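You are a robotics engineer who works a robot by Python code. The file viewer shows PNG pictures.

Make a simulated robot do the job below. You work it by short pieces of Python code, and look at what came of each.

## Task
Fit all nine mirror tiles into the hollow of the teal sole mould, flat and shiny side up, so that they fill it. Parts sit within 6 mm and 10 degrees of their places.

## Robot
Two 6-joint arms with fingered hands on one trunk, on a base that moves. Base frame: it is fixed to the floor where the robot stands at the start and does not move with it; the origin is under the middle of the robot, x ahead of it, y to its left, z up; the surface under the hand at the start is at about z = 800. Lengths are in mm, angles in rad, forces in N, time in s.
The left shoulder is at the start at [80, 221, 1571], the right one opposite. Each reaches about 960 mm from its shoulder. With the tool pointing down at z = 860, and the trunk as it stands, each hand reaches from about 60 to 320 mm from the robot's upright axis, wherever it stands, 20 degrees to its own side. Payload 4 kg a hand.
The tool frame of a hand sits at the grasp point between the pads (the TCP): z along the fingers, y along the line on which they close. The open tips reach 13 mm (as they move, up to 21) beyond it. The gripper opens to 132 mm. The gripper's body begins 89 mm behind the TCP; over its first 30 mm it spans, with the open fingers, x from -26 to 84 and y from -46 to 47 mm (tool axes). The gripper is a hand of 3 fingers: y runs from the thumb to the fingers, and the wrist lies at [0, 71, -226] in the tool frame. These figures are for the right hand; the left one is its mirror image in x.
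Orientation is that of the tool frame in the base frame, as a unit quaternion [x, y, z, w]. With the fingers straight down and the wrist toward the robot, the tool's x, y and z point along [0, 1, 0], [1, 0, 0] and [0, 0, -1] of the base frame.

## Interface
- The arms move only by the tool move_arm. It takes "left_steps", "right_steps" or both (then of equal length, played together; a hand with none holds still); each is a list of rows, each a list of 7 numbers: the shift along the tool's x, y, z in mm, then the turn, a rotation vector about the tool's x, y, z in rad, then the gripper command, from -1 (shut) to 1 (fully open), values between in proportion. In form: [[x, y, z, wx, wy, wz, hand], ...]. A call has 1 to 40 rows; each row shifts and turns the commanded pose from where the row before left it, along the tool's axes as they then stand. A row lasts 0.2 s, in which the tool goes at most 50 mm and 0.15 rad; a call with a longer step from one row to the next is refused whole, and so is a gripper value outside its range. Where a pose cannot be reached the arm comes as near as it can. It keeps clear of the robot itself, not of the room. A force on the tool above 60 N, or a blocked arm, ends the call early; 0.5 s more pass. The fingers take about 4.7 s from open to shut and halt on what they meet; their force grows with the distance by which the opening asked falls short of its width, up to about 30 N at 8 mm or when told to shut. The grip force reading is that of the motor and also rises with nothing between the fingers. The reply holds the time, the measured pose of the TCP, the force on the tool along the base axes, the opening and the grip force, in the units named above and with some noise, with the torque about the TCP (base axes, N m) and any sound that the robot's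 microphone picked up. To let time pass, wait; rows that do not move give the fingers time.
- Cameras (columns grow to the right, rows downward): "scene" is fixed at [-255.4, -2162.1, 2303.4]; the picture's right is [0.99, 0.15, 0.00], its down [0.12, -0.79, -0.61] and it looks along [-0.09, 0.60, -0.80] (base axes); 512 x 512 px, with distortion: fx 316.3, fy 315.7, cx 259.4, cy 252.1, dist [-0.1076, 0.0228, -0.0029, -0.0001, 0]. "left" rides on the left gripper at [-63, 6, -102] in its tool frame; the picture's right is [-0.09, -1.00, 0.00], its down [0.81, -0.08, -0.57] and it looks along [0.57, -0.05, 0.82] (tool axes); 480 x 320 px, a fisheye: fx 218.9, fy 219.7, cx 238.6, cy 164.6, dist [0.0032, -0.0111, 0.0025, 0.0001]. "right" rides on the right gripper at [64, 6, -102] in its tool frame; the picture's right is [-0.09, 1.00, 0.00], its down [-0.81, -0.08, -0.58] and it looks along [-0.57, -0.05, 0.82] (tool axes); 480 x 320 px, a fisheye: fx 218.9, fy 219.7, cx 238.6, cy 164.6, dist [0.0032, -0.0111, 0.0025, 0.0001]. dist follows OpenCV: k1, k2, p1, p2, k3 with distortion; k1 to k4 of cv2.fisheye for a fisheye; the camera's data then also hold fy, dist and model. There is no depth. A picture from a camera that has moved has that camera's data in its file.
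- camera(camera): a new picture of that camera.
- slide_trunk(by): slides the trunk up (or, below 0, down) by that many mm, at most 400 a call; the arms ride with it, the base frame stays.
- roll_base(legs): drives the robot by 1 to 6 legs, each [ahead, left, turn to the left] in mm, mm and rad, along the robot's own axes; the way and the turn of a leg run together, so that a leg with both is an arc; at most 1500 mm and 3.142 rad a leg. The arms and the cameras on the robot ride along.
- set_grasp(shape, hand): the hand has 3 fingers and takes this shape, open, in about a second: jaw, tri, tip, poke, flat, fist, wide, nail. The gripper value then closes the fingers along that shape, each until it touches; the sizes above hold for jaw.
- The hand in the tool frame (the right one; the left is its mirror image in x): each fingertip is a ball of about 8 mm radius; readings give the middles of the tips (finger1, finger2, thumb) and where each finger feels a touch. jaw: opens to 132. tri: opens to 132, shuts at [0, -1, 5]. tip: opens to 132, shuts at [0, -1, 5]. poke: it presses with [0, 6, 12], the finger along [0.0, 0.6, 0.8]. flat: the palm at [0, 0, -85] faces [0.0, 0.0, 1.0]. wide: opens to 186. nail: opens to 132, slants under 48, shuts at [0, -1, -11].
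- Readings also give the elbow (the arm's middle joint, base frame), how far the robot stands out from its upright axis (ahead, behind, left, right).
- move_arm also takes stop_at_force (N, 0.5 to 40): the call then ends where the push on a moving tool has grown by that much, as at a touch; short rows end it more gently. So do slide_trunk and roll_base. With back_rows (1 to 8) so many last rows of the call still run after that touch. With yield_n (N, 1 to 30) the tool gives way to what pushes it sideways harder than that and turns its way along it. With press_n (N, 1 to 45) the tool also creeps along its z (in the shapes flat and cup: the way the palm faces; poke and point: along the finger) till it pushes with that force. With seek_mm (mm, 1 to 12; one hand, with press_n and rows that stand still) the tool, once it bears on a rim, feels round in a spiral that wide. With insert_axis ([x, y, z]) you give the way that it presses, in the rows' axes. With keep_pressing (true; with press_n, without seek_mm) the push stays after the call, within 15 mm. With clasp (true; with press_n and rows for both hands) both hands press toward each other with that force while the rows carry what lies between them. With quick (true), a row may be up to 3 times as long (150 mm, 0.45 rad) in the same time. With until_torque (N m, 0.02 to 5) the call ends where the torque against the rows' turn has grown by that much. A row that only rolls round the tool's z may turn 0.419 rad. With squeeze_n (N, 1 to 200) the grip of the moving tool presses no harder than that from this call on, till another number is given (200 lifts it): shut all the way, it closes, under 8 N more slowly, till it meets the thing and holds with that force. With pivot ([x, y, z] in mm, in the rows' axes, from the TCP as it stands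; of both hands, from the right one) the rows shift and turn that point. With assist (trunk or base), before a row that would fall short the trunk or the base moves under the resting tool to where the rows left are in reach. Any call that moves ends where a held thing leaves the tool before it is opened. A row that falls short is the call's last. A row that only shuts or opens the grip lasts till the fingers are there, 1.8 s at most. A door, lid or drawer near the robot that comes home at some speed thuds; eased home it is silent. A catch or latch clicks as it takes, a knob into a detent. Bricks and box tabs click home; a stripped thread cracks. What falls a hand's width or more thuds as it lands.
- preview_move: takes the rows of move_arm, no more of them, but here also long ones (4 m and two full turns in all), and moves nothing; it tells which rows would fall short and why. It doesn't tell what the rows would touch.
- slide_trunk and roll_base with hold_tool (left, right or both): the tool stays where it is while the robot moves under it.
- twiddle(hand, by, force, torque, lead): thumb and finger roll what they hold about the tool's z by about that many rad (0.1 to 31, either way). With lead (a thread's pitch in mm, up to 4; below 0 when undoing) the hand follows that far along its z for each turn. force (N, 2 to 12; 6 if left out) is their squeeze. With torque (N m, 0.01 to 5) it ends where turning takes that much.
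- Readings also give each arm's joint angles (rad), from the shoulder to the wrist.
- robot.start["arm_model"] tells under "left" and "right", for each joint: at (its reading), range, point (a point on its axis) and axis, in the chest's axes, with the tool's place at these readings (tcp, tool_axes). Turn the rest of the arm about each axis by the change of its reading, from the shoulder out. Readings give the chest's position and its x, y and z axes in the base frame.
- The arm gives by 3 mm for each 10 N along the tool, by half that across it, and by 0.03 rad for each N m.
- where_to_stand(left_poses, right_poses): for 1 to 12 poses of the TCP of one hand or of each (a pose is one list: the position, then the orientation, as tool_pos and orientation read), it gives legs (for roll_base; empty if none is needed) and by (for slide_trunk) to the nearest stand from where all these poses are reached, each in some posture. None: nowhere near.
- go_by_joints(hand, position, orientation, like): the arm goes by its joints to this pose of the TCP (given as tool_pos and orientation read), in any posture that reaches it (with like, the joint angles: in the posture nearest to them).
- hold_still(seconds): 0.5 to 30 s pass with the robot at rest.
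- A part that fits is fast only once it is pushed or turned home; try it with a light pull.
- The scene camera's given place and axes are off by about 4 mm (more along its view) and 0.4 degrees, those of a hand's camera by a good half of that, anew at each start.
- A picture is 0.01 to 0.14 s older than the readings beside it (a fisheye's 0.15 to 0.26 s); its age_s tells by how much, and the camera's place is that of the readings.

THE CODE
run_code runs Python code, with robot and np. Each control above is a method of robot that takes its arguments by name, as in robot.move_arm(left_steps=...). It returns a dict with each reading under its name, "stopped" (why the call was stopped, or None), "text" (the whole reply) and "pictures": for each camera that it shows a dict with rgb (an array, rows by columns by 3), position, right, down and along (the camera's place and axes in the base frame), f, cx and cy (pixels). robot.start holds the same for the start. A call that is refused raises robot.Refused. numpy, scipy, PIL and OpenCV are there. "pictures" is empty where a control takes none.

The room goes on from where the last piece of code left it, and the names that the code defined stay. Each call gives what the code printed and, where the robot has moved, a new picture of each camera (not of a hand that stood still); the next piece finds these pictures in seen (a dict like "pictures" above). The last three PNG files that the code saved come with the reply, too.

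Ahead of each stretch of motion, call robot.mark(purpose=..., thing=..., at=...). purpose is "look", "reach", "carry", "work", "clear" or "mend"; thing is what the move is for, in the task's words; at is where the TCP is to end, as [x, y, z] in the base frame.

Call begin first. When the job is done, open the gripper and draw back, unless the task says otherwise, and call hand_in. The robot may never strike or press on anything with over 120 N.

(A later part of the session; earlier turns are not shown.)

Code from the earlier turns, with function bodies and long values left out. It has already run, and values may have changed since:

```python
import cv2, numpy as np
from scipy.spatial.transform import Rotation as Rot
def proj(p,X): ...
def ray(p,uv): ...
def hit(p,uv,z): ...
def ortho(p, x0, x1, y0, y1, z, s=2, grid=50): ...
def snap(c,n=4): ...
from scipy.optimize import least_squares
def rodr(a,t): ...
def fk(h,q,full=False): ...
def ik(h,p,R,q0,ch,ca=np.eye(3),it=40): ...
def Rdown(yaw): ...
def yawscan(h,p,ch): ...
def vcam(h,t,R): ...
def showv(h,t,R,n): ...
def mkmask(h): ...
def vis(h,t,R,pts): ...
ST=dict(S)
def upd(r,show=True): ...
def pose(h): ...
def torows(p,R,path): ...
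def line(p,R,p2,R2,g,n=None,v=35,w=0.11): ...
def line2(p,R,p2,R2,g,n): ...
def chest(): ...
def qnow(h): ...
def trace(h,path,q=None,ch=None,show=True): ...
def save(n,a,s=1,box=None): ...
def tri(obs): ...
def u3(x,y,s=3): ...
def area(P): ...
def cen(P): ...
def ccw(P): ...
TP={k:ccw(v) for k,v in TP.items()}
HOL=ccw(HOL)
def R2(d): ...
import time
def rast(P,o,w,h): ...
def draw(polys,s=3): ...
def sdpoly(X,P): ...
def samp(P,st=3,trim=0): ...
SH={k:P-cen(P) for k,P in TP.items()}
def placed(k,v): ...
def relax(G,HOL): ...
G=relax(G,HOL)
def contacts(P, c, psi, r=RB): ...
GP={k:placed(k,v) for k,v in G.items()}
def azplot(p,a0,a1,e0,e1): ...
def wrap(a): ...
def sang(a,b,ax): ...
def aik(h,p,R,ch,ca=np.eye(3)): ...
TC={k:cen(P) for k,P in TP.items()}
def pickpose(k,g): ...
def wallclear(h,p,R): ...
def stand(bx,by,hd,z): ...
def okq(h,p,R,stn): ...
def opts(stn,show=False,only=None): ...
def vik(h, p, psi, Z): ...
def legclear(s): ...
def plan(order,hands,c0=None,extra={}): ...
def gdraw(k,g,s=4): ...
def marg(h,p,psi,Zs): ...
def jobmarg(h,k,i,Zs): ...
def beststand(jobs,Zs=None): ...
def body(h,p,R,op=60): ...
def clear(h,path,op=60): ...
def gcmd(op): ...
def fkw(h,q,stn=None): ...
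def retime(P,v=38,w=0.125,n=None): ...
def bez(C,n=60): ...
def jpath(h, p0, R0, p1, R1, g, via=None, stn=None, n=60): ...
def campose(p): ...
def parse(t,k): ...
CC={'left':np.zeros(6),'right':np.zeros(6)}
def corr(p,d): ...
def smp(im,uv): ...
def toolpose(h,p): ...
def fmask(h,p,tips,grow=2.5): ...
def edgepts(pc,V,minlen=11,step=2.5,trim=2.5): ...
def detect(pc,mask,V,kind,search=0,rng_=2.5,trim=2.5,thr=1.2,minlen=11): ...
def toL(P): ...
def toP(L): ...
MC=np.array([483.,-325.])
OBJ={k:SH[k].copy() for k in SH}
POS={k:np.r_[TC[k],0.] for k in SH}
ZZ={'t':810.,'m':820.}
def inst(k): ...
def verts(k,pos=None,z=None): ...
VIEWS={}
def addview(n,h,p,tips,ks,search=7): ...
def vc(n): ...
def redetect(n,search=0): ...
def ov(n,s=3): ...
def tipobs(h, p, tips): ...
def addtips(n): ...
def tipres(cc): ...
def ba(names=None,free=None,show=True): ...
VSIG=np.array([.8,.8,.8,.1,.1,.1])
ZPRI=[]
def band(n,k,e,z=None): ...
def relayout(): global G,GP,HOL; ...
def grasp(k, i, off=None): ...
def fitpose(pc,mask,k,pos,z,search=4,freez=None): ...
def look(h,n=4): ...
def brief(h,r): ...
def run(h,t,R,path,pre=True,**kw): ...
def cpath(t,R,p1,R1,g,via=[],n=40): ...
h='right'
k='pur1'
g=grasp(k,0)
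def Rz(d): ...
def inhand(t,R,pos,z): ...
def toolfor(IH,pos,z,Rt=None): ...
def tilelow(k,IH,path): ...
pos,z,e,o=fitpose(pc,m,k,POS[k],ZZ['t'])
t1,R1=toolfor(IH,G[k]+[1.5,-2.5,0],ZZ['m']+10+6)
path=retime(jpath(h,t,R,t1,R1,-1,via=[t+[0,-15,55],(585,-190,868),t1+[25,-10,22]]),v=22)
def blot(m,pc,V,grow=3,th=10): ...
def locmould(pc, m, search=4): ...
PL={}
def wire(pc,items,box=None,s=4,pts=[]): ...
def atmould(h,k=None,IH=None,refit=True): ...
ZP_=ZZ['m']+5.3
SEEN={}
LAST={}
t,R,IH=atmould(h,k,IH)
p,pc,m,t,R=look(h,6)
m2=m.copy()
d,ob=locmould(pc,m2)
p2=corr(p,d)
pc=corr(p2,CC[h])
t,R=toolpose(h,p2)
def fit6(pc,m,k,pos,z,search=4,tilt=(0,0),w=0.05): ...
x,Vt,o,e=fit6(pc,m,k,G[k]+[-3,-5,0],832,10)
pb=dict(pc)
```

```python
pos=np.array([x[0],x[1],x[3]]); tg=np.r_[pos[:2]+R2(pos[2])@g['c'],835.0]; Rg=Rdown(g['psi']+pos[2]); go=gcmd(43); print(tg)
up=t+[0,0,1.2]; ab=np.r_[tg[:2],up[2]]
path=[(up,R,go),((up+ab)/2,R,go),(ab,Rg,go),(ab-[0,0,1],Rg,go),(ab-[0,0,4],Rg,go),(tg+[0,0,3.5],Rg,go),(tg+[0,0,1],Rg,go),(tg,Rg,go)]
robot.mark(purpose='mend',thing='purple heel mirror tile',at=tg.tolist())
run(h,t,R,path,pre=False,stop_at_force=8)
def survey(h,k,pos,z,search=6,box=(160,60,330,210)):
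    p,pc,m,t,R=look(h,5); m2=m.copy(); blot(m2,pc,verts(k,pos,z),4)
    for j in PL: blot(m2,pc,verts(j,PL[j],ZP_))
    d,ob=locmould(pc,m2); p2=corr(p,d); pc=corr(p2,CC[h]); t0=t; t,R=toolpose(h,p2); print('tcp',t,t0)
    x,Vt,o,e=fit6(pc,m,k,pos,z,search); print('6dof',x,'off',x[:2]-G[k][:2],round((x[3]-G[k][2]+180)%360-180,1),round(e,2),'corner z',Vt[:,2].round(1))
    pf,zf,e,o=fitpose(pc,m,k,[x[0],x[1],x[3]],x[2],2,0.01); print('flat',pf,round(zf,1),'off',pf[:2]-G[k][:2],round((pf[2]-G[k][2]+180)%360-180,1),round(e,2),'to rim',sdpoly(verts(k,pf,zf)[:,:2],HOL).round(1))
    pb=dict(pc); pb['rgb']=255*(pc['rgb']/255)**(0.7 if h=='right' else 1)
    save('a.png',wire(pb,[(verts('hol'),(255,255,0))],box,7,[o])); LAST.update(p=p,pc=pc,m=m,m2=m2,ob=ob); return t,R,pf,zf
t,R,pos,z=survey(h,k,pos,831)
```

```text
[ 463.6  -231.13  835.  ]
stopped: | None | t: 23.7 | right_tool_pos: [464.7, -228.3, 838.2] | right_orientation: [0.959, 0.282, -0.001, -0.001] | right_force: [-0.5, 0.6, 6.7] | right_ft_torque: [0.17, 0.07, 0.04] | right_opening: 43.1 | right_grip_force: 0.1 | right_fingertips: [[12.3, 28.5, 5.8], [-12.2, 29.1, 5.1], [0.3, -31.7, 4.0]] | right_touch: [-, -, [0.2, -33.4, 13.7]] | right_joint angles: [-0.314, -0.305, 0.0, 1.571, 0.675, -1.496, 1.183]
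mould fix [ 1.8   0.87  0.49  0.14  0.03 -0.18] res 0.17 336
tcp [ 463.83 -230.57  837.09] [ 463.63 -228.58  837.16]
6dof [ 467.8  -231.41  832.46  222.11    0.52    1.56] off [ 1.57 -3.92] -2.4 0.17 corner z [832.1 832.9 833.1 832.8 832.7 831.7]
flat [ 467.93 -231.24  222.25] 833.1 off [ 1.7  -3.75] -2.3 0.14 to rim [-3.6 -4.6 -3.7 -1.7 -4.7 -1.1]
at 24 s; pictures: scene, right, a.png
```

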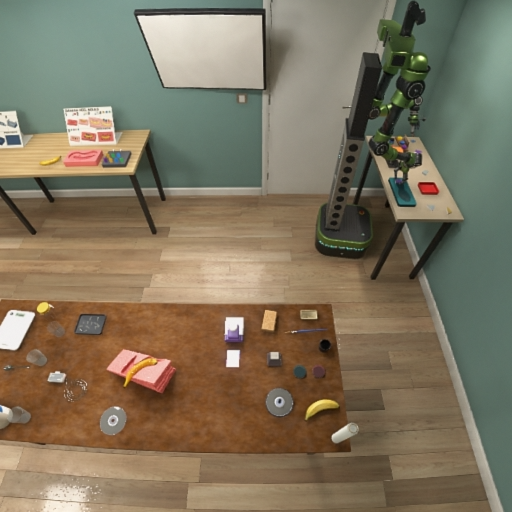

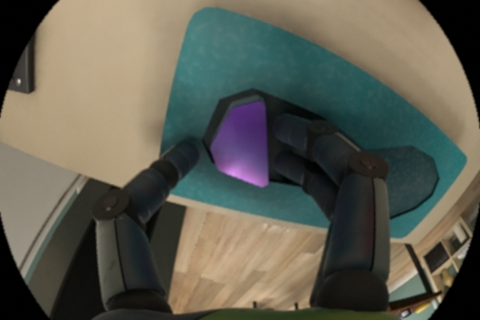

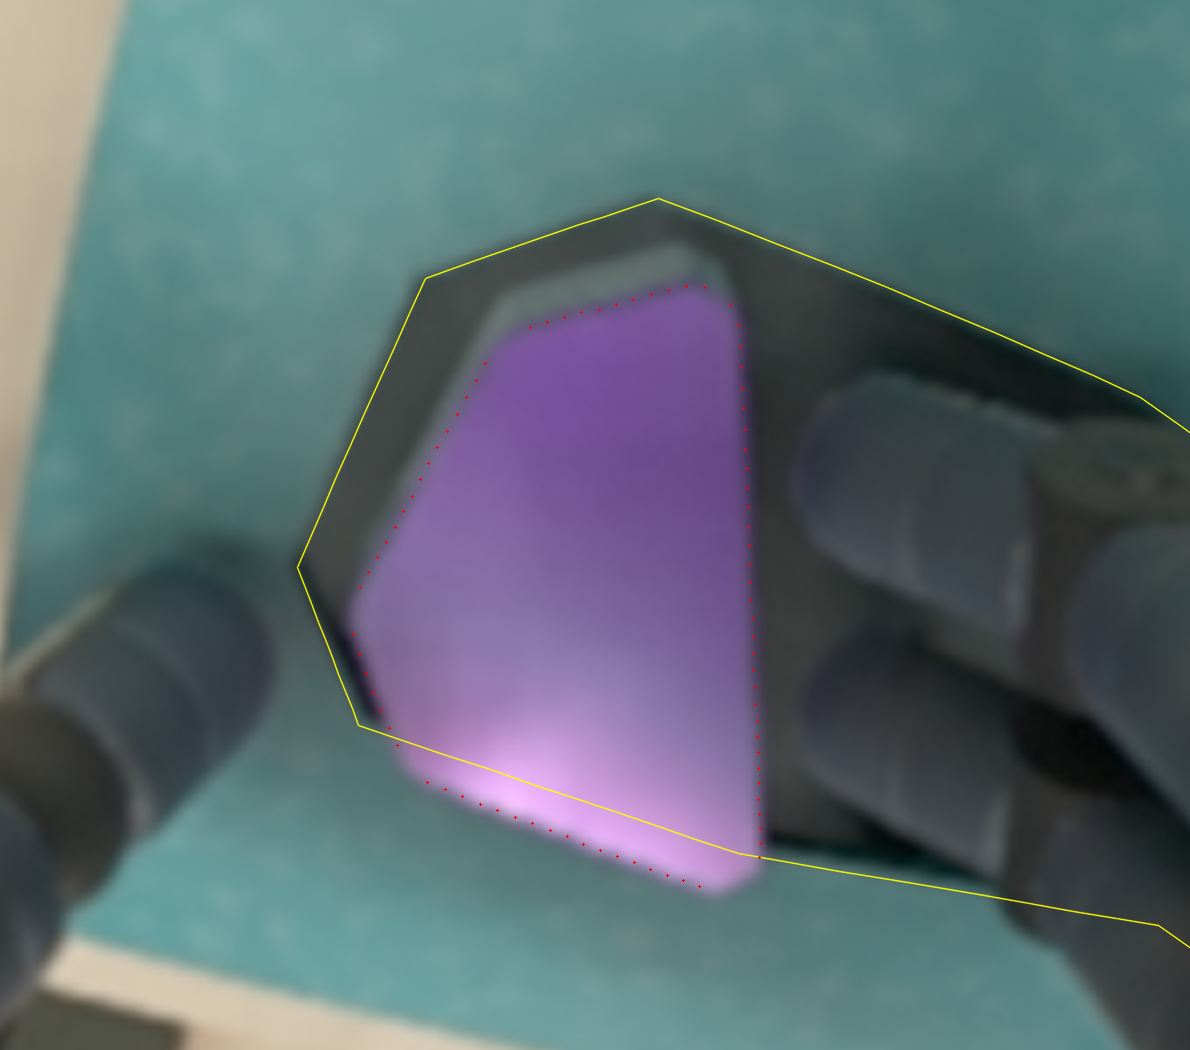

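```python
def addlast(n,h): VIEWS[n]=dict(h=h,p=LAST['p'],tips=np.array(ST[h+'_fingertips']),d=np.zeros(6),ks=['hol','out'],obs={a:b for a,b in LAST['ob'].items() if b is not None})
addlast('r5',h); VIEWS['r1']['obs'].pop('pur1',None); VIEWS['l2']['obs'].pop('blu2',None)
ba(free=['hol','out','pur1','sil2','grn1','pur2','blu2','grn2','blu1']); HOL=verts('hol')[:,:2]; print(HOL.round(1).tolist())
t,R,pos,z=survey(h,k,pos,831)
pc=LAST['pc']
for zz in (828,829,830,831,832,833,834):
    pf,zf,e,o=fitpose(pc,LAST['m'],k,pos,zz,3); print(zz,pf,round(e,2),sdpoly(verts(k,pf,zf)[:,:2],HOL).round(1))
def prof(pc,a,b,d):
    X=a+(b-a)*np.linspace(.25,.75,15)[:,None]; return smp(pc['rgb'],proj(pc,X[None]-d[:,None,None]*np.array([0,0,1.]))).mean(1)
d=np.arange(-5,18,1.)
for q,V in ((pc,verts(k,pos,z)),(vc('r4'),verts(k))): print(np.c_[d,prof(q,V[5]*.7+V[0]*.3,V[0],d)].round().T)
V=verts('hol')
for e in (0,1,2,3,4,5): print(e,V[e,:2],prof(pc,V[e],V[e+1],np.arange(-3,9,.75))[:,1].round())
save('b.png',wire(pc,[(verts('hol'),(255,255,0)),(verts('out'),(255,255,0))],(140,0,480,260),4,list(LAST['ob'].values())))
```

```text
CC {'left': array([ 0.9 ,  1.16,  3.75, -0.02, -0.04, -0.05]), 'right': array([ 1.33,  0.77, -5.67, -0.12,  0.33,  0.03])} [0.5  0.46 0.71 0.12 0.11 0.09] [0.28 0.33 0.62 0.08 0.06 0.06]
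z [814.46 825.55] [0.72 0.75]
r0 [-0.42 -0.03 -0.21 -0.01 -0.    0.06] {'hol': 0.28, 'out': 0.13, 'sil1': 0.13, 'yel': 0.19}
r1 [-0.6  -0.13  0.3  -0.01 -0.01 -0.03] {'hol': 0.22, 'out': 0.16, 'sil2': 0.25}
r2 [ 0.27  0.29 -0.73 -0.02  0.02 -0.02] {'hol': 0.17, 'out': 0.14, 'pur1': 0.12, 'sil2': 0.14, 'sil1': 0.23, 'yel': 0.48, 'grn1': 0.14, 'pur2': 0.03}
l0 [-0.24 -0.18  0.16  0.   -0.02 -0.02] {'blu1': 0.1}
l1 [-0.73  0.41  0.15 -0.02 -0.05  0.06] {'blu1': 0.11, 'blu2': 0.07, 'grn1': 0.2, 'grn2': 0.04, 'pur2': 0.07}
l2 [ 0.45 -0.3  -0.02  0.03  0.04  0.  ] {'grn2': 0.13}
r3 [-0.68  0.39  0.6   0.05  0.   -0.05] {'hol': 0.19, 'out': 0.15, 'pur1': 0.14, 'sil2': 0.1, 'sil1': 0.22, 'grn1': 0.09, 'pur2': 0.04}
l3 [ 0.12  0.87  0.17 -0.03  0.   -0.04] {'blu2': 0.07, 'grn2': 0.25, 'grn1': 0.11, 'pur1': 0.14, 'pur2': 0.09, 'sil2': 0.14}
r4 [-0.27 -0.21  1.16 -0.08 -0.04  0.19] {'pur1': 0.13, 'sil2': 0.15, 'out': 0.08, 'hol': 0.09}
r5 [-0.2   0.94 -0.4   0.01  0.01 -0.17] {'hol': 0.1, 'out': 0.05}
[[444.2, -259.2], [457.2, -310.0], [447.8, -374.1], [460.1, -412.3], [485.2, -436.5], [510.6, -442.7], [528.7, -427.1], [537.2, -389.6], [529.0, -350.2], [503.0, -312.9], [504.6, -267.3], [498.5, -220.8], [483.8, -207.4], [454.5, -208.6], [441.3, -222.1]]
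mould fix [-0.18  0.99 -0.4   0.02  0.01 -0.17] res 0.02 340
tcp [ 463.07 -228.67  838.03] [ 463.63 -228.58  837.16]
6dof [ 467.76 -229.77  835.09  222.34    0.07    1.29] off [ 1.52 -2.28] -2.2 0.17 corner z [834.7 835.3 835.6 835.5 835.5 834.4]
flat [ 467.94 -229.59  222.43] 835.8 off [ 1.71 -2.1 ] -2.1 0.18 to rim [-3.9 -5.1 -3.8 -2.  -4.6 -1.1]
828 [ 466.4  -231.27  222.38] 0.55 [-6.1 -6.  -2.1 -0.2 -2.7 -2.8]
829 [ 466.6  -231.04  222.43] 0.5 [-5.8 -5.9 -2.3 -0.5 -2.9 -2.6]
830 [ 466.68 -230.77  222.56] 0.48 [-5.6 -5.8 -2.4 -0.7 -3.1 -2.5]
831 [ 466.8  -230.54  222.46] 0.48 [-5.3 -5.7 -2.6 -0.8 -3.3 -2.3]
832 [ 466.72 -230.34  222.45] 0.77 [-5.2 -5.5 -2.5 -0.7 -3.2 -2.4]
833 [ 466.98 -230.16  222.48] 0.71 [-4.9 -5.6 -2.8 -1.  -3.5 -2.1]
834 [ 467.21 -230.    222.49] 0.61 [-4.7 -5.5 -3.  -1.3 -3.8 -1.8]
[[ -5.  -4.  -3.  -2.  -1.   0.   1.   2.   3.   4.   5.   6.   7.   8.   9.  10.  11.  12.  13.  14.  15.  16.  17.]
 [ 92.  92.  91.  87.  80.  72.  67.  65.  66.  66.  66.  66.  65.  64.  61.  57.  51.  46.  42.  39.  38.  38.  38.]
 [ 53.  54.  55.  55.  55.  55.  59.  65.  72.  76.  79.  80.  79.  77.  74.  68.  61.  55.  49.  46.  44.  44.  43.]
 [131. 130. 128. 122. 112. 100.  91.  85.  82.  80.  79.  78.  77.  75.  71.  66.  59.  53.  47.  44.  42.  42.  41.]]
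[[ -5.  -4.  -3.  -2.  -1.   0.   1.   2.   3.   4.   5.   6.   7.   8.   9.  10.  11.  12.  13.  14.  15.  16.  17.]
 [ 55.  54.  54.  55.  63.  78.  98. 118. 133. 143. 148. 149. 149. 148. 145. 139. 131. 122. 114. 108. 106. 105. 106.]
 [ 31.  31.  31.  34.  44.  61.  84. 106. 124. 135. 141. 143. 143. 142. 138. 132. 123. 113. 105.  99.  96.  95.  95.]
 [ 83.  82.  79.  77.  80.  89. 103. 117. 127. 134. 136. 136. 135. 133. 129. 122. 112. 101.  91.  84.  81.  79.  79.]]
0 [ 444.23 -259.17] [71. 69. 68. 65. 60. 51. 40. 30. 23. 20. 21. 22. 24. 27. 29. 32.]
1 [ 457.21 -309.98] [37. 36. 36. 36. 35. 35. 35. 34. 34. 33. 33. 33. 32. 32. 32. 31.]
2 [ 447.78 -374.12] [59. 59. 58. 58. 57. 57. 56. 55. 54. 53. 52. 51. 51. 50. 49. 48.]
3 [ 460.1  -412.29] [116. 116. 113. 106.  94.  75.  54.  39.  34.  40.  50.  58.  63.  65.  66.  67.]
4 [ 485.22 -436.47] [122. 120. 114. 102.  84.  63.  46.  40.  43.  53.  62.  68.  72.  74.  75.  76.]
5 [ 510.59 -442.72] [120. 116. 108.  95.  79.  63.  53.  50.  55.  61.  67.  72.  74.  76.  77.  77.]
at 24 s; pictures: a.png, b.png
```

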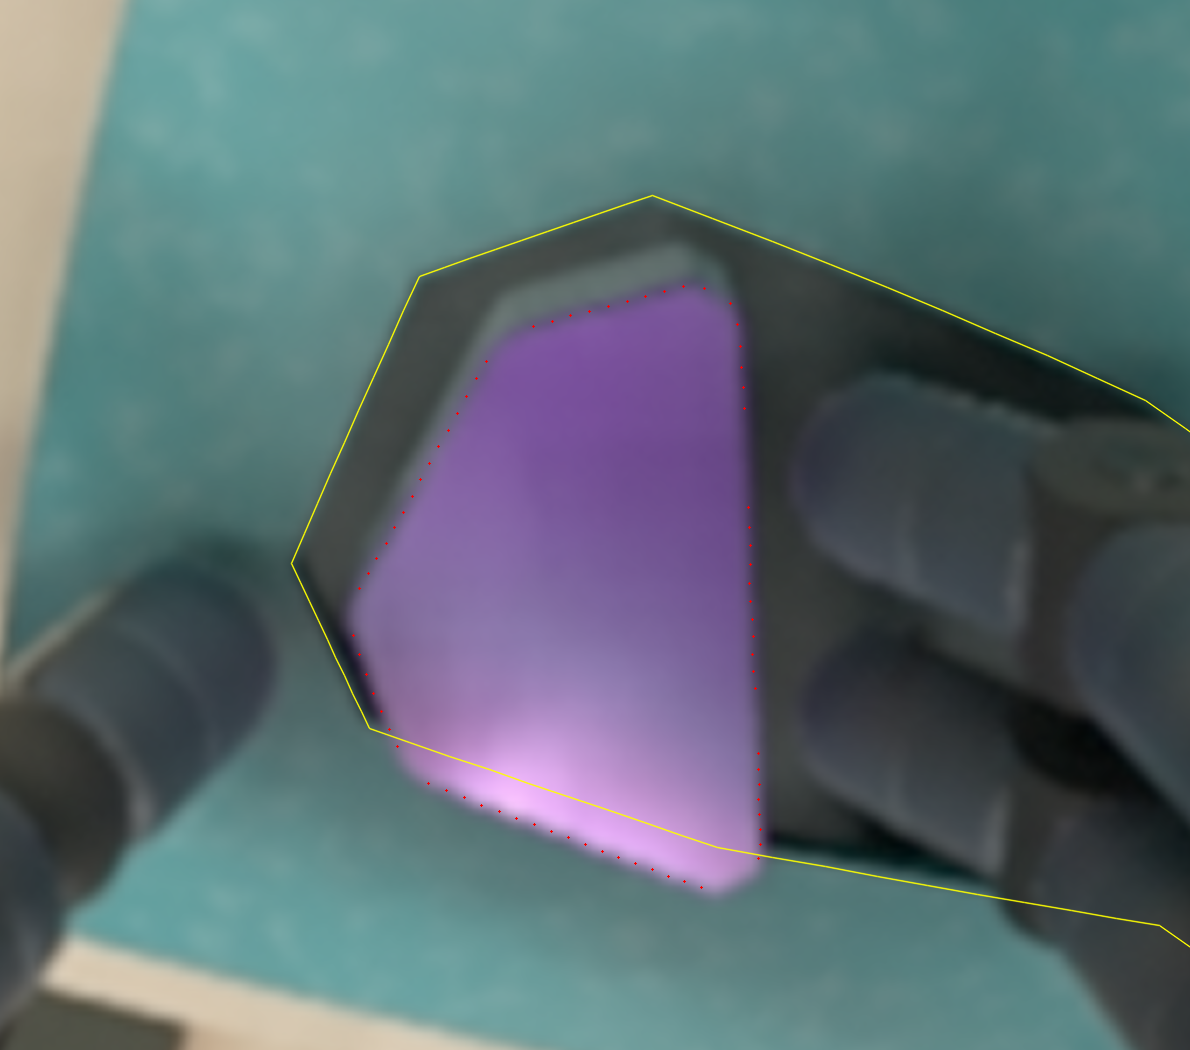

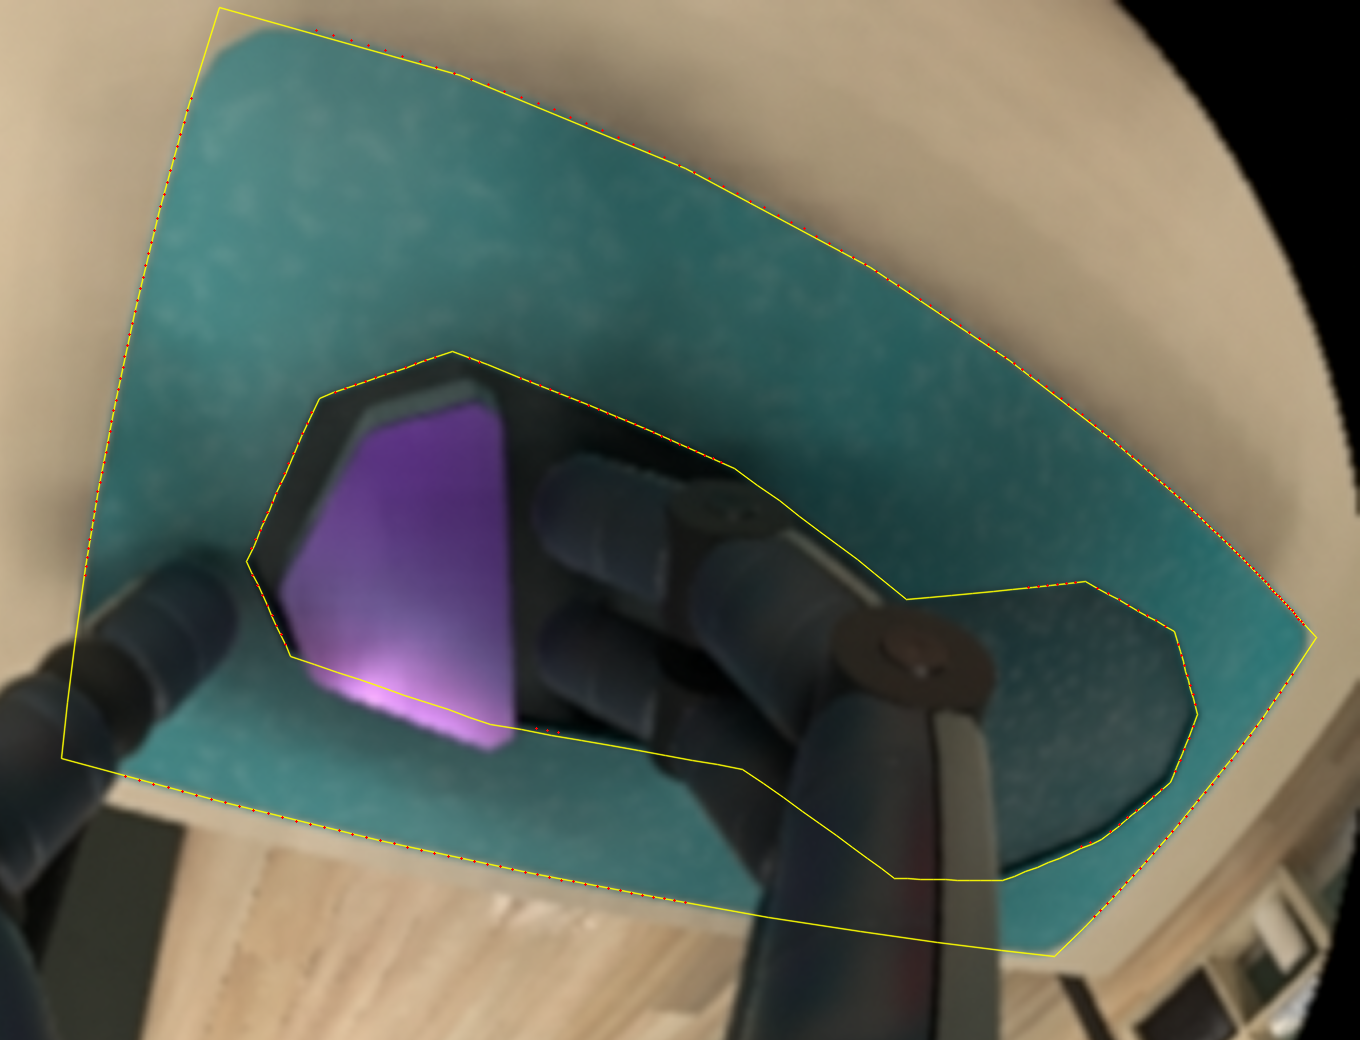

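```python
def chamfer(P,maxang=80,wd=4.5):
    # give every sharp corner the small flat that the tiles have
    ln=np.linalg.norm(np.roll(P,-1,0)-P,axis=1); Q=toP(toL(P)[ln>11]); out=[]
    for i,v in enumerate(Q):
        a=Q[i-1]-v; b=Q[(i+1)%len(Q)]-v; a/=np.linalg.norm(a); b/=np.linalg.norm(b); an=np.arccos(a@b)
        if np.degrees(an)<maxang: d=wd/2/np.sin(an/2); out+=[v+a*d,v+b*d]
        else: out.append(v)
    return np.array(out)
def wallpose(k,gap=1.3):
    X0=samp(OBJ[k],3,3); near=-sdpoly(X0@R2(G[k][2]).T+G[k][:2],HOL)<4.0
    return least_squares(lambda v:-sdpoly(X0[near]@R2(v[2]).T+v[:2],HOL)-gap,G[k],loss='soft_l1',f_scale=0.3).x
gp=wallpose(k); print(gp,gp-pos)
psi=g['psi']+gp[2]; yv=R2(psi)[:,0]; edge=(placed(k,gp)@yv).max(); tips=np.array(ST[h+'_fingertips'])
fy=tips[:2,1].mean()-7.9; need=edge-fy-t[:2]@yv; print('push',need)
xv=R2(psi+90)[:,0]; tg=np.r_[t[:2]+need*yv+xv*((gp-pos)[:2]@xv),t[2]+2.8]; Rg=Rdown(psi)
path=[(t+[0,0,2.8],Rg,go)]+[(np.r_[t[:2]+(tg-t)[:2]*s,tg[2]],Rg,go) for s in (0.4,0.75,1)]
robot.mark(purpose='mend',thing='purple heel mirror tile',at=tg.tolist())
run(h,t,R,path,pre=False)
G[k]=gp; t,R,pos,z=survey(h,k,gp,834); print(tg)
```

```text
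[ 465.57 -225.19  225.87] [-2.38  4.39  3.43]
push -7.645751974859422
stopped: | None | t: 25.5 | right_tool_pos: [462.0, -223.1, 839.4] | right_orientation: [0.948, 0.319, -0.003, 0.004] | right_force: [0.3, -1.3, 2.8] | right_ft_torque: [0.02, 0.08, 0.06] | right_opening: 42.6 | right_grip_force: 0.1 | right_fingertips: [[12.1, 30.3, 4.7], [-12.2, 29.1, 5.1], [-0.1, -29.9, 4.1]] | right_touch: [-, -, [3.9, -33.7, 13.8]] | right_joint angles: [-0.358, -0.295, 0.0, 1.567, 0.66, -1.52, 1.168]
mould fix [-0.57 -0.52 -0.73 -0.02 -0.14  0.02] res 0.01 283
tcp [ 459.87 -222.4   838.31] [ 459.64 -223.56  837.99]
6dof [ 465.88 -227.22  835.02  225.82    0.45    1.37] off [ 0.31 -2.02] -0.0 0.16 corner z [834.7 835.4 835.6 835.3 835.2 834.3]
flat [ 466.05 -227.02  225.95] 835.6 off [ 0.48 -1.83] 0.1 0.21 to rim [-3.1 -2.5 -1.7 -2.  -5.  -2.6]
[ 459.05 -222.12  840.83]
at 26 s; pictures: scene, right, a.png
```

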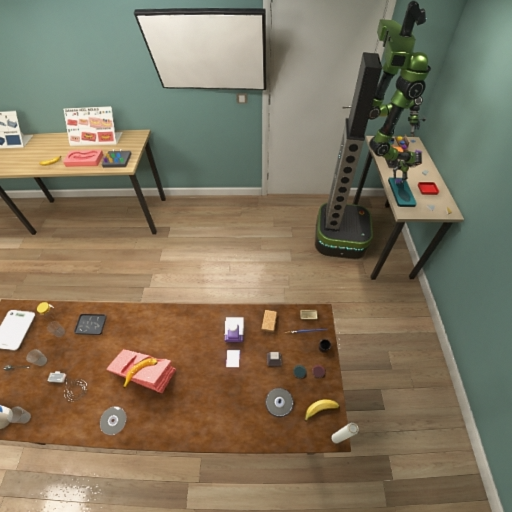

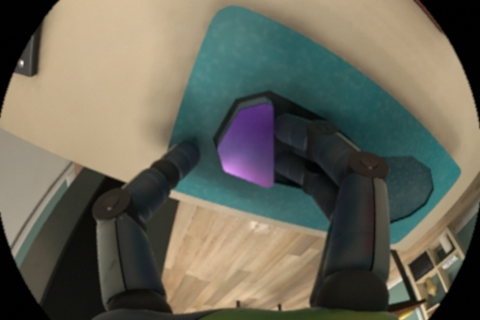

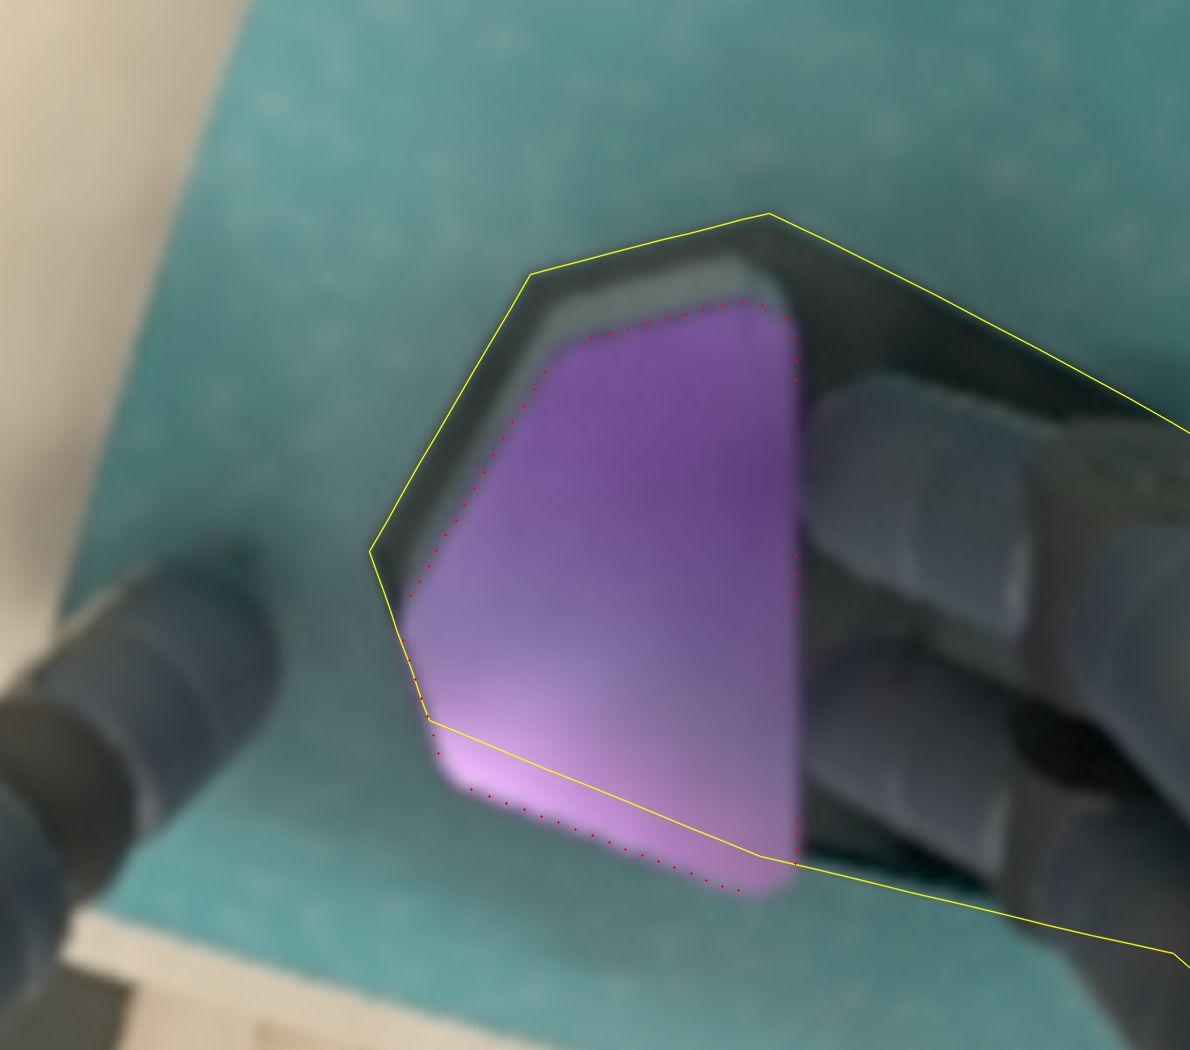

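```python
def inst(k): return ('M','m') if k in ('hol','out') else (k,'p' if '@' in k else 't')
def ba(names=None,free=None,show=True):
    names=list(VIEWS) if names is None else names; free=list(OBJ) if free is None else free
    ins=sorted({k for n in names for k in VIEWS[n]['obs'] if '@' in k})
    parts=[CC['left'],CC['right'],[ZZ['t'],ZZ['m'],ZZ['p']]]+[VIEWS[n]['d'] for n in names]+[toL(OBJ[k]).ravel() for k in free]+[POS[k] for k in ins]; cut=np.cumsum([len(a) for a in parts])[:-1]
    LF={k:toL(OBJ[k]) for k in OBJ}; RY={}; nb=3+len(names)+len(free)
    for n in names:
        v=VIEWS[n]; v['cA']=campose(v['p']); Rr=np.array([v['p'][a] for a in ('right','down','along')])
        for k,o in v['obs'].items(): RY[n,k]=ray(v['p'],o['uv'])@np.linalg.inv(Rr); o['w']=np.minimum(1,np.sqrt(8/np.bincount(o['E'])[o['E']]))
    def res(x,det=False):
        P=np.split(x,cut); cc=dict(left=P[0],right=P[1]); zz=dict(t=P[2][0],m=P[2][1],p=P[2][2]); Ls={**LF,**{k:P[3+len(names)+i].reshape(-1,2) for i,k in enumerate(free)}}; PS={**POS,**dict(zip(ins,P[nb:]))}
        r=[P[0]/[2,2,2.5,.25,.25,.25],P[1]/[2,2,2.5,.25,.25,.25],tipres(cc).ravel()/0.7,[(zz[a]-b)/c for a,b,c in ZPRI],[(zz['p']-zz['m']-PROT[0])/PROT[1]]]; D={}
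        for k in free: r+= [wrap(Ls[k][:,0]-LF[k][:,0])/0.2,(Ls[k][:,1]-LF[k][:,1])/15]
        for k in ins: r.append((PS[k]-POS[k])/20)
        for i,n in enumerate(names):
            v=VIEWS[n]; d=P[3+i]; r.append(d/v.get('sig',VSIG)); d=d+cc[v['h']]; c,A=v['cA']; c=c+A@d[:3]; A=A@cv2.Rodrigues(np.radians(d[3:]))[0]
            for k,o in v['obs'].items():
                a,b=inst(k); w=RY[n,k]@A.T; X=(c+w*((zz[b]-c[2])/w[:,2])[:,None])[:,:2]; X=(X-PS[a][:2])@R2(PS[a][2]); L=Ls[k.split('@')[0]][o['E']]
                e=(X[:,0]*np.cos(L[:,0])+X[:,1]*np.sin(L[:,0])-L[:,1])*o['sc']; D[n,k]=e; r.append(o['w']*e/(1+(e/0.4)**2)**0.35/0.45)
        return D if det else np.concatenate(r)
    s=least_squares(res,np.concatenate(parts),method='trf',max_nfev=12,x_scale='jac'); P=np.split(s.x,cut); sd=np.split(np.sqrt(np.diag(np.linalg.pinv(s.jac.T@s.jac))),cut)
    CC.update(left=P[0],right=P[1]); ZZ.update(t=P[2][0],m=P[2][1],p=P[2][2]); POS.update(zip(ins,P[nb:]))
    for i,n in enumerate(names): VIEWS[n]['d']=P[3+i]
    for i,k in enumerate(free):
        L=P[3+len(names)+i].reshape(-1,2).copy(); seen_=np.zeros(len(L),bool)
        for n in names:
            for kk,o in VIEWS[n]['obs'].items():
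                if kk.split('@')[0]==k: seen_[o['E']]=True
        nn=np.c_[np.cos(L[:,0]),np.sin(L[:,0])]
        if seen_.any():
            for j in np.nonzero(~seen_)[0]:
                if k in ('hol','out'): continue
                a,b=(j-1)%len(L),(j+1)%len(L); v=np.linalg.solve([nn[a],nn[b]],L[[a,b],1]); mid=nn[a]+nn[b]; mid/=np.linalg.norm(mid); half=(np.pi-np.arccos(nn[a]@nn[b]))/2
                L[j]=[np.arctan2(mid[1],mid[0]),v@mid-CHW/2/np.tan(half)]
        OBJ[k]=toP(L)
    if show:
        print('CC',CC); print('z',P[2],sd[2]); D=res(s.x,True)
        for n in names[-show if show is not True else 0:]: print(n,VIEWS[n]['d'],{k:round(float(np.median(abs(e))*1.48),2) for (m,k),e in D.items() if m==n})
CHW=5.0
def addplaced(n,k,tag,pos,z):
    v=VIEWS[n]; m=fmask(v['h'],v['p'],v['tips']); pf,zf,e,o=fitpose(vc(n),m,k,pos,z,4,0.01); POS.setdefault(k+'@'+tag,pf); v['obs'][k+'@'+tag]=detect(vc(n),m,verts(k,pf,zf),k,trim=5)
addlast('r6',h); addplaced('r5','pur1','a',[467.9,-229.6,222.4],835.6); addplaced('r6','pur1','b',pos,z)
ZZ['p']=834.; ZPRI=[('m',824.4,0.7)]; PROT=(8,5)
t0=time.time(); ba(); print(time.time()-t0); print(np.linalg.norm(np.roll(OBJ['pur1'],-1,0)-OBJ['pur1'],axis=1))
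print(np.linalg.norm(np.roll(OBJ['out'],-1,0)-OBJ['out'],axis=1),np.degrees(toL(OBJ['out'])[:,0]))
for n,e in (('r4',1),('r2',1)):
    V=verts('out'); 
    for e in range(4):
        if toL(V[:,:2])[e,0]>1 and toL(V[:,:2])[e,0]<2: a,b=V[e],V[(e+1)%4]; print(n,prof(vc(n),a,a+(b-a)*.4,np.arange(-3,30,1.5))[:,1].round())
```

```text
CC {'left': array([ 0.91,  1.13,  3.98, -0.06, -0.04, -0.05]), 'right': array([ 1.35,  0.48, -5.36, -0.15,  0.33,  0.03])}
z [813.67 825.2  835.05] [0.64 0.53 0.69]
r0 [ 0.21 -0.02 -0.    0.01  0.    0.04] {'hol': 0.11, 'out': 0.43, 'sil1': 0.18, 'yel': 0.21}
r1 [-0.19 -0.55  0.33 -0.01  0.01 -0.05] {'hol': 0.08, 'out': 0.56, 'sil2': 0.32}
r2 [ 0.03 -0.02 -0.69 -0.04  0.02 -0.02] {'hol': 0.09, 'out': 0.25, 'pur1': 0.13, 'sil2': 0.13, 'sil1': 0.27, 'yel': 0.55, 'grn1': 0.13, 'pur2': 0.06}
l0 [-0.23 -0.1   0.23 -0.01 -0.02 -0.02] {'blu1': 0.08}
l1 [-0.58  0.57  0.16 -0.02 -0.05  0.07] {'blu1': 0.12, 'blu2': 0.06, 'grn1': 0.22, 'grn2': 0.05, 'pur2': 0.07}
l2 [ 0.41 -0.14 -0.02  0.01  0.04  0.  ] {'grn2': 0.12}
r3 [-0.92  0.09  0.62  0.04  0.01 -0.06] {'hol': 0.05, 'out': 0.24, 'pur1': 0.15, 'sil2': 0.13, 'sil1': 0.22, 'grn1': 0.09, 'pur2': 0.07}
l3 [ 0.14  0.73  0.23 -0.02  0.01 -0.05] {'blu2': 0.07, 'grn2': 0.24, 'grn1': 0.11, 'pur1': 0.13, 'pur2': 0.09, 'sil2': 0.14}
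r4 [-0.47 -0.32  1.2  -0.05 -0.04  0.12] {'pur1': 0.15, 'sil2': 0.18, 'out': 0.12, 'hol': 0.07}
r5 [-0.08  0.91 -0.17  0.01  0.04 -0.12] {'hol': 0.1, 'out': 0.09, 'pur1@a': 0.09}
r6 [-0.63 -0.41 -0.47  0.03 -0.07  0.06] {'hol': 0.11, 'out': 0.07, 'pur1@b': 0.09}
5.215823411941528
[27.89 16.91 31.85  5.   57.54 18.26]
[129.23 289.93 130.64 289.69] [ -81.07    8.88   99.04 -170.84]
r4 [104. 100.  67.  40.  36.  27.  24.  24.  24.  24.  23.  23.  22.  22.  21.  19.  17.  32.  69.  87.  92.  97.]
r2 [134. 117.  91.  66.  50.  41.  38.  36.  35.  35.  34.  33.  32.  31.  33.  43.  62.  85. 106. 121. 129. 132.]
at 26 s; pictures: none, as the robot has not moved
```

```python
PROT=(9,0.5); ba(show=1); ZP_=ZZ['p']
def relax(G,HOL,W={}):
    ks=list(G); SM={k:samp(SH[k],3,4) for k in ks}
    def res(x):
        Ps={k:placed(k,x[3*i:3*i+3]) for i,k in enumerate(ks)}; r=[]
        for i,k in enumerate(ks):
            X=SM[k]@R2(x[3*i+2]).T+x[3*i:3*i+2]
            r.append(np.min([-sdpoly(X,HOL)-x[-1]]+[sdpoly(X,Ps[j])-x[-2] for j in ks if j!=k],0))
        return np.concatenate(r)
    s=least_squares(res,np.r_[np.concatenate([G[k] for k in ks]),1.5,1.5].astype(float),loss='soft_l1',f_scale=0.5)
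    print('gap',s.x[-2:],'rms',np.sqrt(np.mean(s.fun**2)))
    return {k:s.x[3*i:3*i+3] for i,k in enumerate(ks)}
relayout(); print(G['pur1'],POS['pur1@b'],wallpose('pur1'))
save('a.png',np.hstack([draw(GP,5),draw({'pur1':placed('pur1',POS['pur1@b'])},5)]))
g2=grasp('sil1',5); print(g2,POS['sil1'][:2]+g2['c'])
```

```text
CC {'left': array([ 0.89,  1.12,  4.03, -0.07, -0.04, -0.05]), 'right': array([ 1.28,  0.52, -5.26, -0.12,  0.35,  0.03])}
z [813.51 825.28 834.63] [0.63 0.53 0.61]
r6 [-0.63 -0.5  -0.45  0.04 -0.06  0.07] {'hol': 0.11, 'out': 0.08, 'pur1@b': 0.09}
gap [0.83 1.46] rms 0.8480504569339554
[ 466.85 -225.61  225.  ] [ 466.12 -227.43  225.85] [ 466.65 -225.53  225.96]
{'psi': np.float64(-25.50420253293965), 'c': array([2.55, 4.75]), 'w': np.float64(45.6), 'ang': array([ 0.  ,  0.  , 28.16])} [ 676.98 -444.17]
at 26 s; pictures: a.png
```

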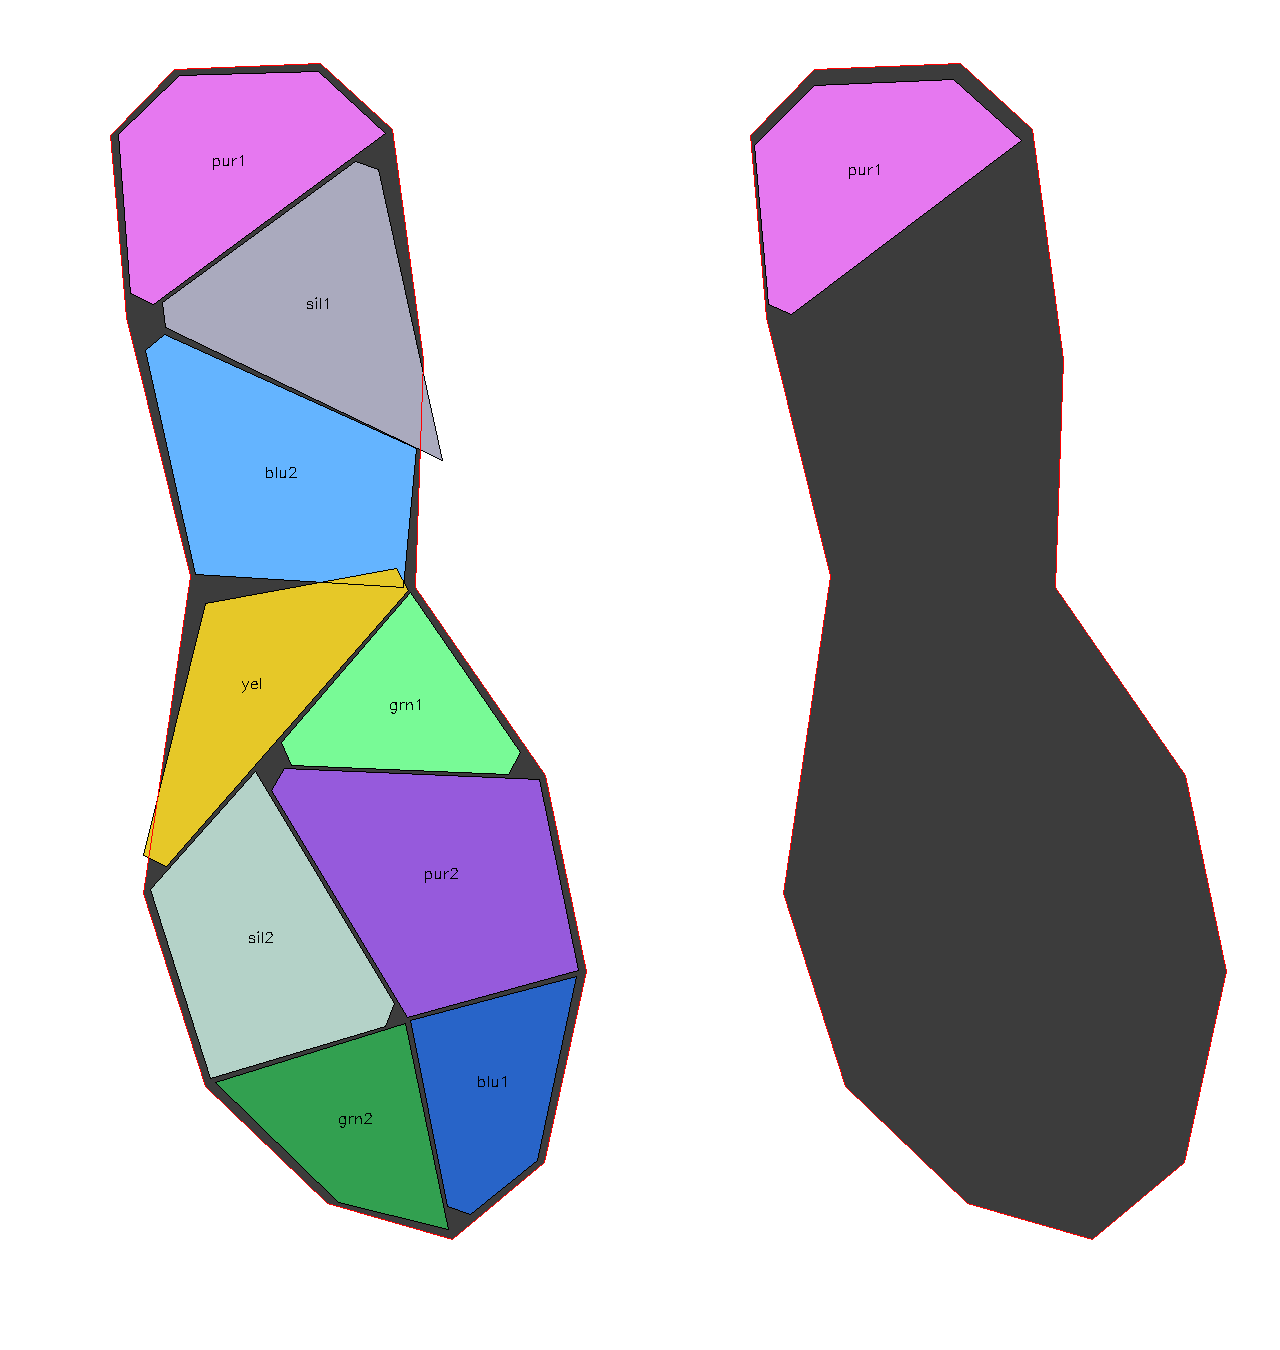

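```python
for n in ('r1','r2','r3'):
    for kk in ('sil1','yel'): VIEWS[n]['obs'].pop(kk,None)
for kk in ('sil1','yel'): OBJ[kk]=chamfer(TP[kk]-TC[kk],wd=5)+[1,2]
redetect('r0',4); ba(free=['sil1','yel'],show=False); relayout()
PL['pur1']=G['pur1'].copy()
k='sil1'; g=grasp(k,5); tg=np.r_[POS[k][:2]+g['c'],850]; Rg=Rdown(g['psi']); go2=gcmd(g['w']+14); print(g,tg)
n1=t+[-0.2,1.8,2.2]; n2=n1+np.r_[3*yv,5]
path=[(t+[0,0.8,2.2],R,go),(n1,R,go),(n1,R,go),(n2,R,go)]+retime(jpath(h,n2,R,tg,Rg,go2,via=[n2+[10,-15,40],tg+[-50,50,30]]),v=36)
print(trace(h,path,show=False)[:,-1],clear(h,path),np.array([a[0] for a in path]).round().T)
robot.mark(purpose='mend',thing='purple heel mirror tile',at=n1.tolist())
run(h,t,R,path[:2],pre=False)
t,R,pos,z=survey(h,'pur1',PL.pop('pur1'),835); PL['pur1']=pos
```

```text
gap [1.07 1.33] rms 0.26637461513723437
{'psi': np.float64(-25.576321415052416), 'c': array([0.09, 6.02]), 'w': np.float64(51.35), 'ang': array([0.  , 0.  , 4.94])} [ 674.52 -442.9   850.  ]
[0.48 0.49 0.49 0.47 0.42 0.31 0.23 0.16 0.11 0.07 0.06 0.06 0.09 0.13] {'tray': 63} [[ 460.  460.  460.  461.  469.  492.  516.  540.  565.  589.  614.  639.  663.  675.]
 [-222. -221. -221. -223. -232. -256. -281. -307. -332. -357. -382. -407. -431. -443.]
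 [ 841.  841.  841.  846.  856.  867.  872.  874.  874.  872.  869.  864.  856.  850.]]
stopped: | None | t: 26.2 | right_tool_pos: [461.7, -222.0, 840.3] | right_orientation: [0.948, 0.319, -0.003, 0.004] | right_force: [0.7, -0.2, -1.4] | right_ft_torque: [-0.01, -0.04, 0.01] | right_opening: 43.5 | right_grip_force: 0.0 | right_fingertips: [[12.1, 30.3, 4.7], [-12.2, 29.1, 5.1], [-1.1, -31.5, 3.8]] | right_touch: [-, [-11.6, 21.4, 7.7], -] | right_joint angles: [-0.367, -0.297, 0.0, 1.574, 0.66, -1.518, 1.176]
mould fix [ 0.45 -0.15  1.49  0.07 -0.13 -0.1 ] res 0.03 282
tcp [ 459.61 -221.8   838.35] [ 460.04 -221.32  839.73]
6dof [ 465.99 -227.03  834.43  226.37   -1.09   -0.12] off [-0.47 -1.44] -0.6 0.05 corner z [834.1 834.1 834.3 834.9 835.  834.4]
flat [ 466.18 -226.9   226.35] 834.9 off [-0.29 -1.31] -0.6 0.17 to rim [-2.5 -1.8 -0.7 -1.  -5.4 -2.4]
at 26 s; pictures: scene, a.png
```

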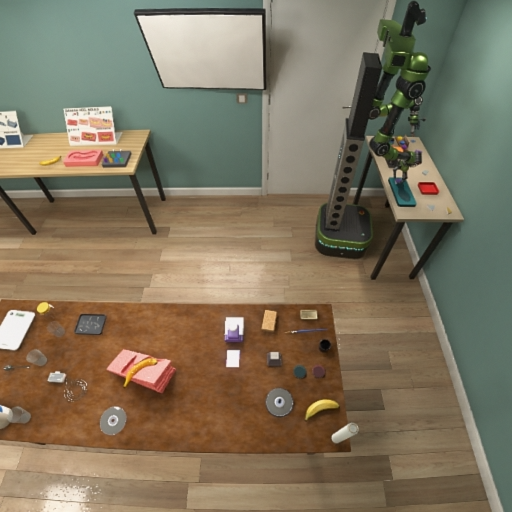

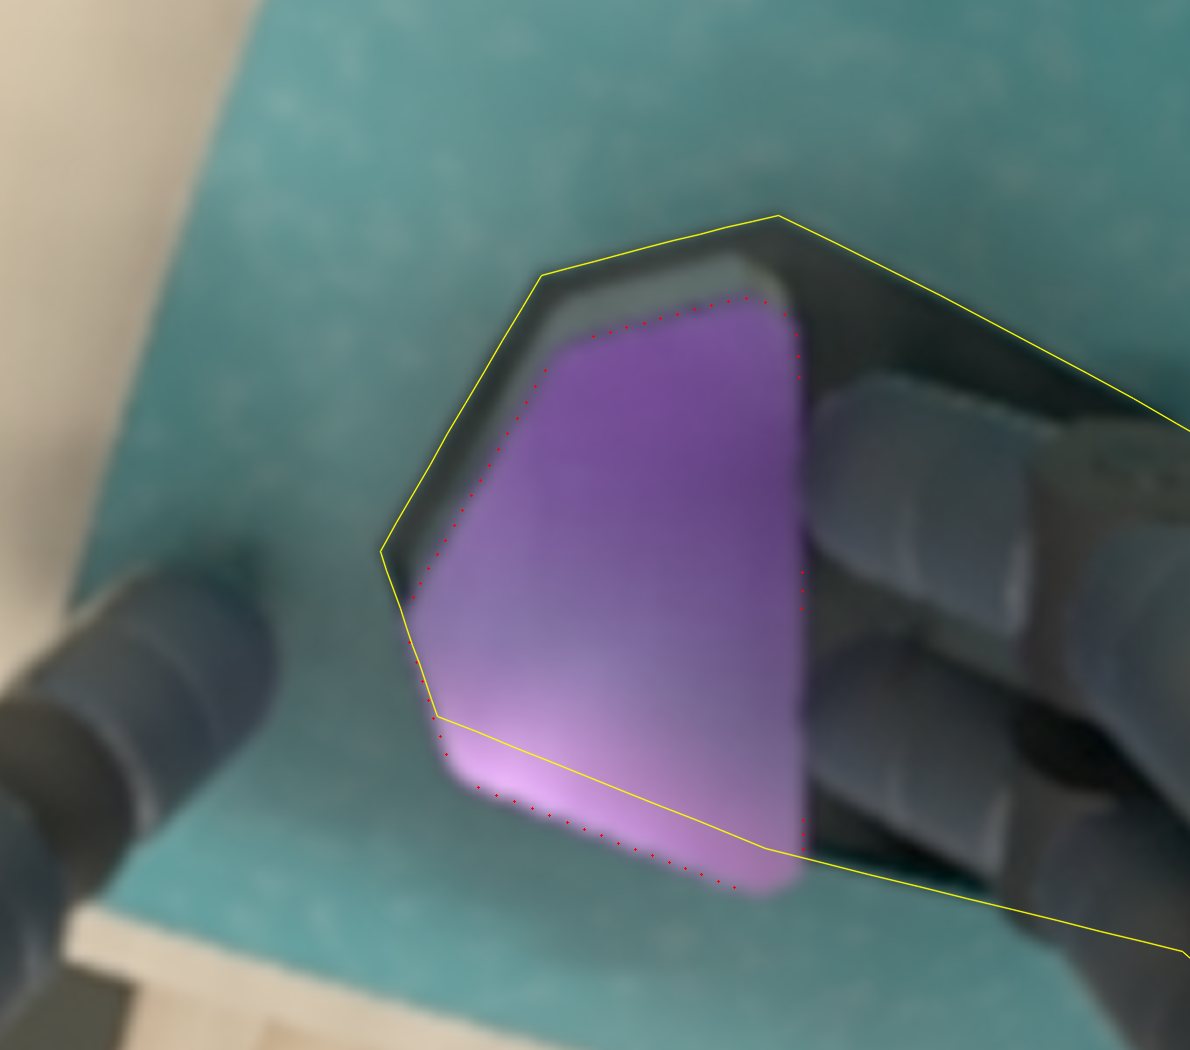

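```python
tg[2]=840; n2=t+np.r_[2.5*yv,6]
path=[(n2,R,go)]+retime(jpath(h,n2,R,tg,Rg,go2,via=[n2+[5,-10,45],tg+[-40,40,35]]),v=36)
print(trace(h,path,show=False)[:,-1].min(),clear(h,path))
robot.mark(purpose='reach',thing='silver triangular mirror tile',at=[tg[0],tg[1],817])
run(h,t,R,path)
def attile(h,k,n,others=[],free=None):
    p,pc,m,t,R=look(h,6); addview(n,h,p,ST[h+'_fingertips'],[k]+others,5); ba(free=[k] if free is None else free,show=False); redetect(n); ba(free=[k] if free is None else free,show=1)
    p2=corr(p,VIEWS[n]['d']); t,R=toolpose(h,p2); pc=vc(n); c=POS[k][:2]+cen(OBJ[k]); s=10
    o=ortho(pc,c[0]-50,c[0]+50,c[1]-50,c[1]+50,ZZ['t'],s,10); P=verts(k)[:,:2]; cv2.polylines(o,[np.c_[(P[:,0]-c[0]+50)*s,(c[1]+50-P[:,1])*s].round().astype(np.int32)],True,(255,0,0),1)
    save('a.png',o); print('tcp',t,'edges',np.linalg.norm(np.roll(P,-1,0)-P,axis=1),np.degrees(toL(P)[:,0])); return t,R
t,R=attile(h,k,'r7')
```

```text
0.07293974988295271 {'tray': 62}
stopped: | None | t: 28.9 | right_tool_pos: [673.4, -442.0, 839.9] | right_orientation: [0.846, 0.533, 0.001, 0.001] | right_force: [-0.6, 0.4, 0.2] | right_ft_torque: [0.0, 0.01, 0.01] | right_opening: 64.6 | right_grip_force: 0.0 | right_fingertips: [[11.9, 40.0, 5.6], [-11.8, 41.0, 4.6], [0.3, -40.5, 4.2]] | right_joint angles: [0.237, 0.368, 0.0, 0.805, 0.145, -1.854, 0.206]
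CC {'left': array([ 0.89,  1.12,  4.03, -0.07, -0.04, -0.05]), 'right': array([ 1.26,  0.51, -5.36, -0.11,  0.35,  0.03])}
z [813.52 825.36 834.72] [0.48 0.44 0.5 ]
r7 [-0.26 -0.75 -0.22  0.03 -0.01 -0.  ] {'sil1': 0.19}
tcp [ 674.06 -441.39  840.77] edges [ 5.   53.17  5.   52.25  5.   53.37] [ 156.2  -143.2   -83.59  -23.99   35.8    95.6 ]
at 29 s; pictures: scene, right, a.png
```

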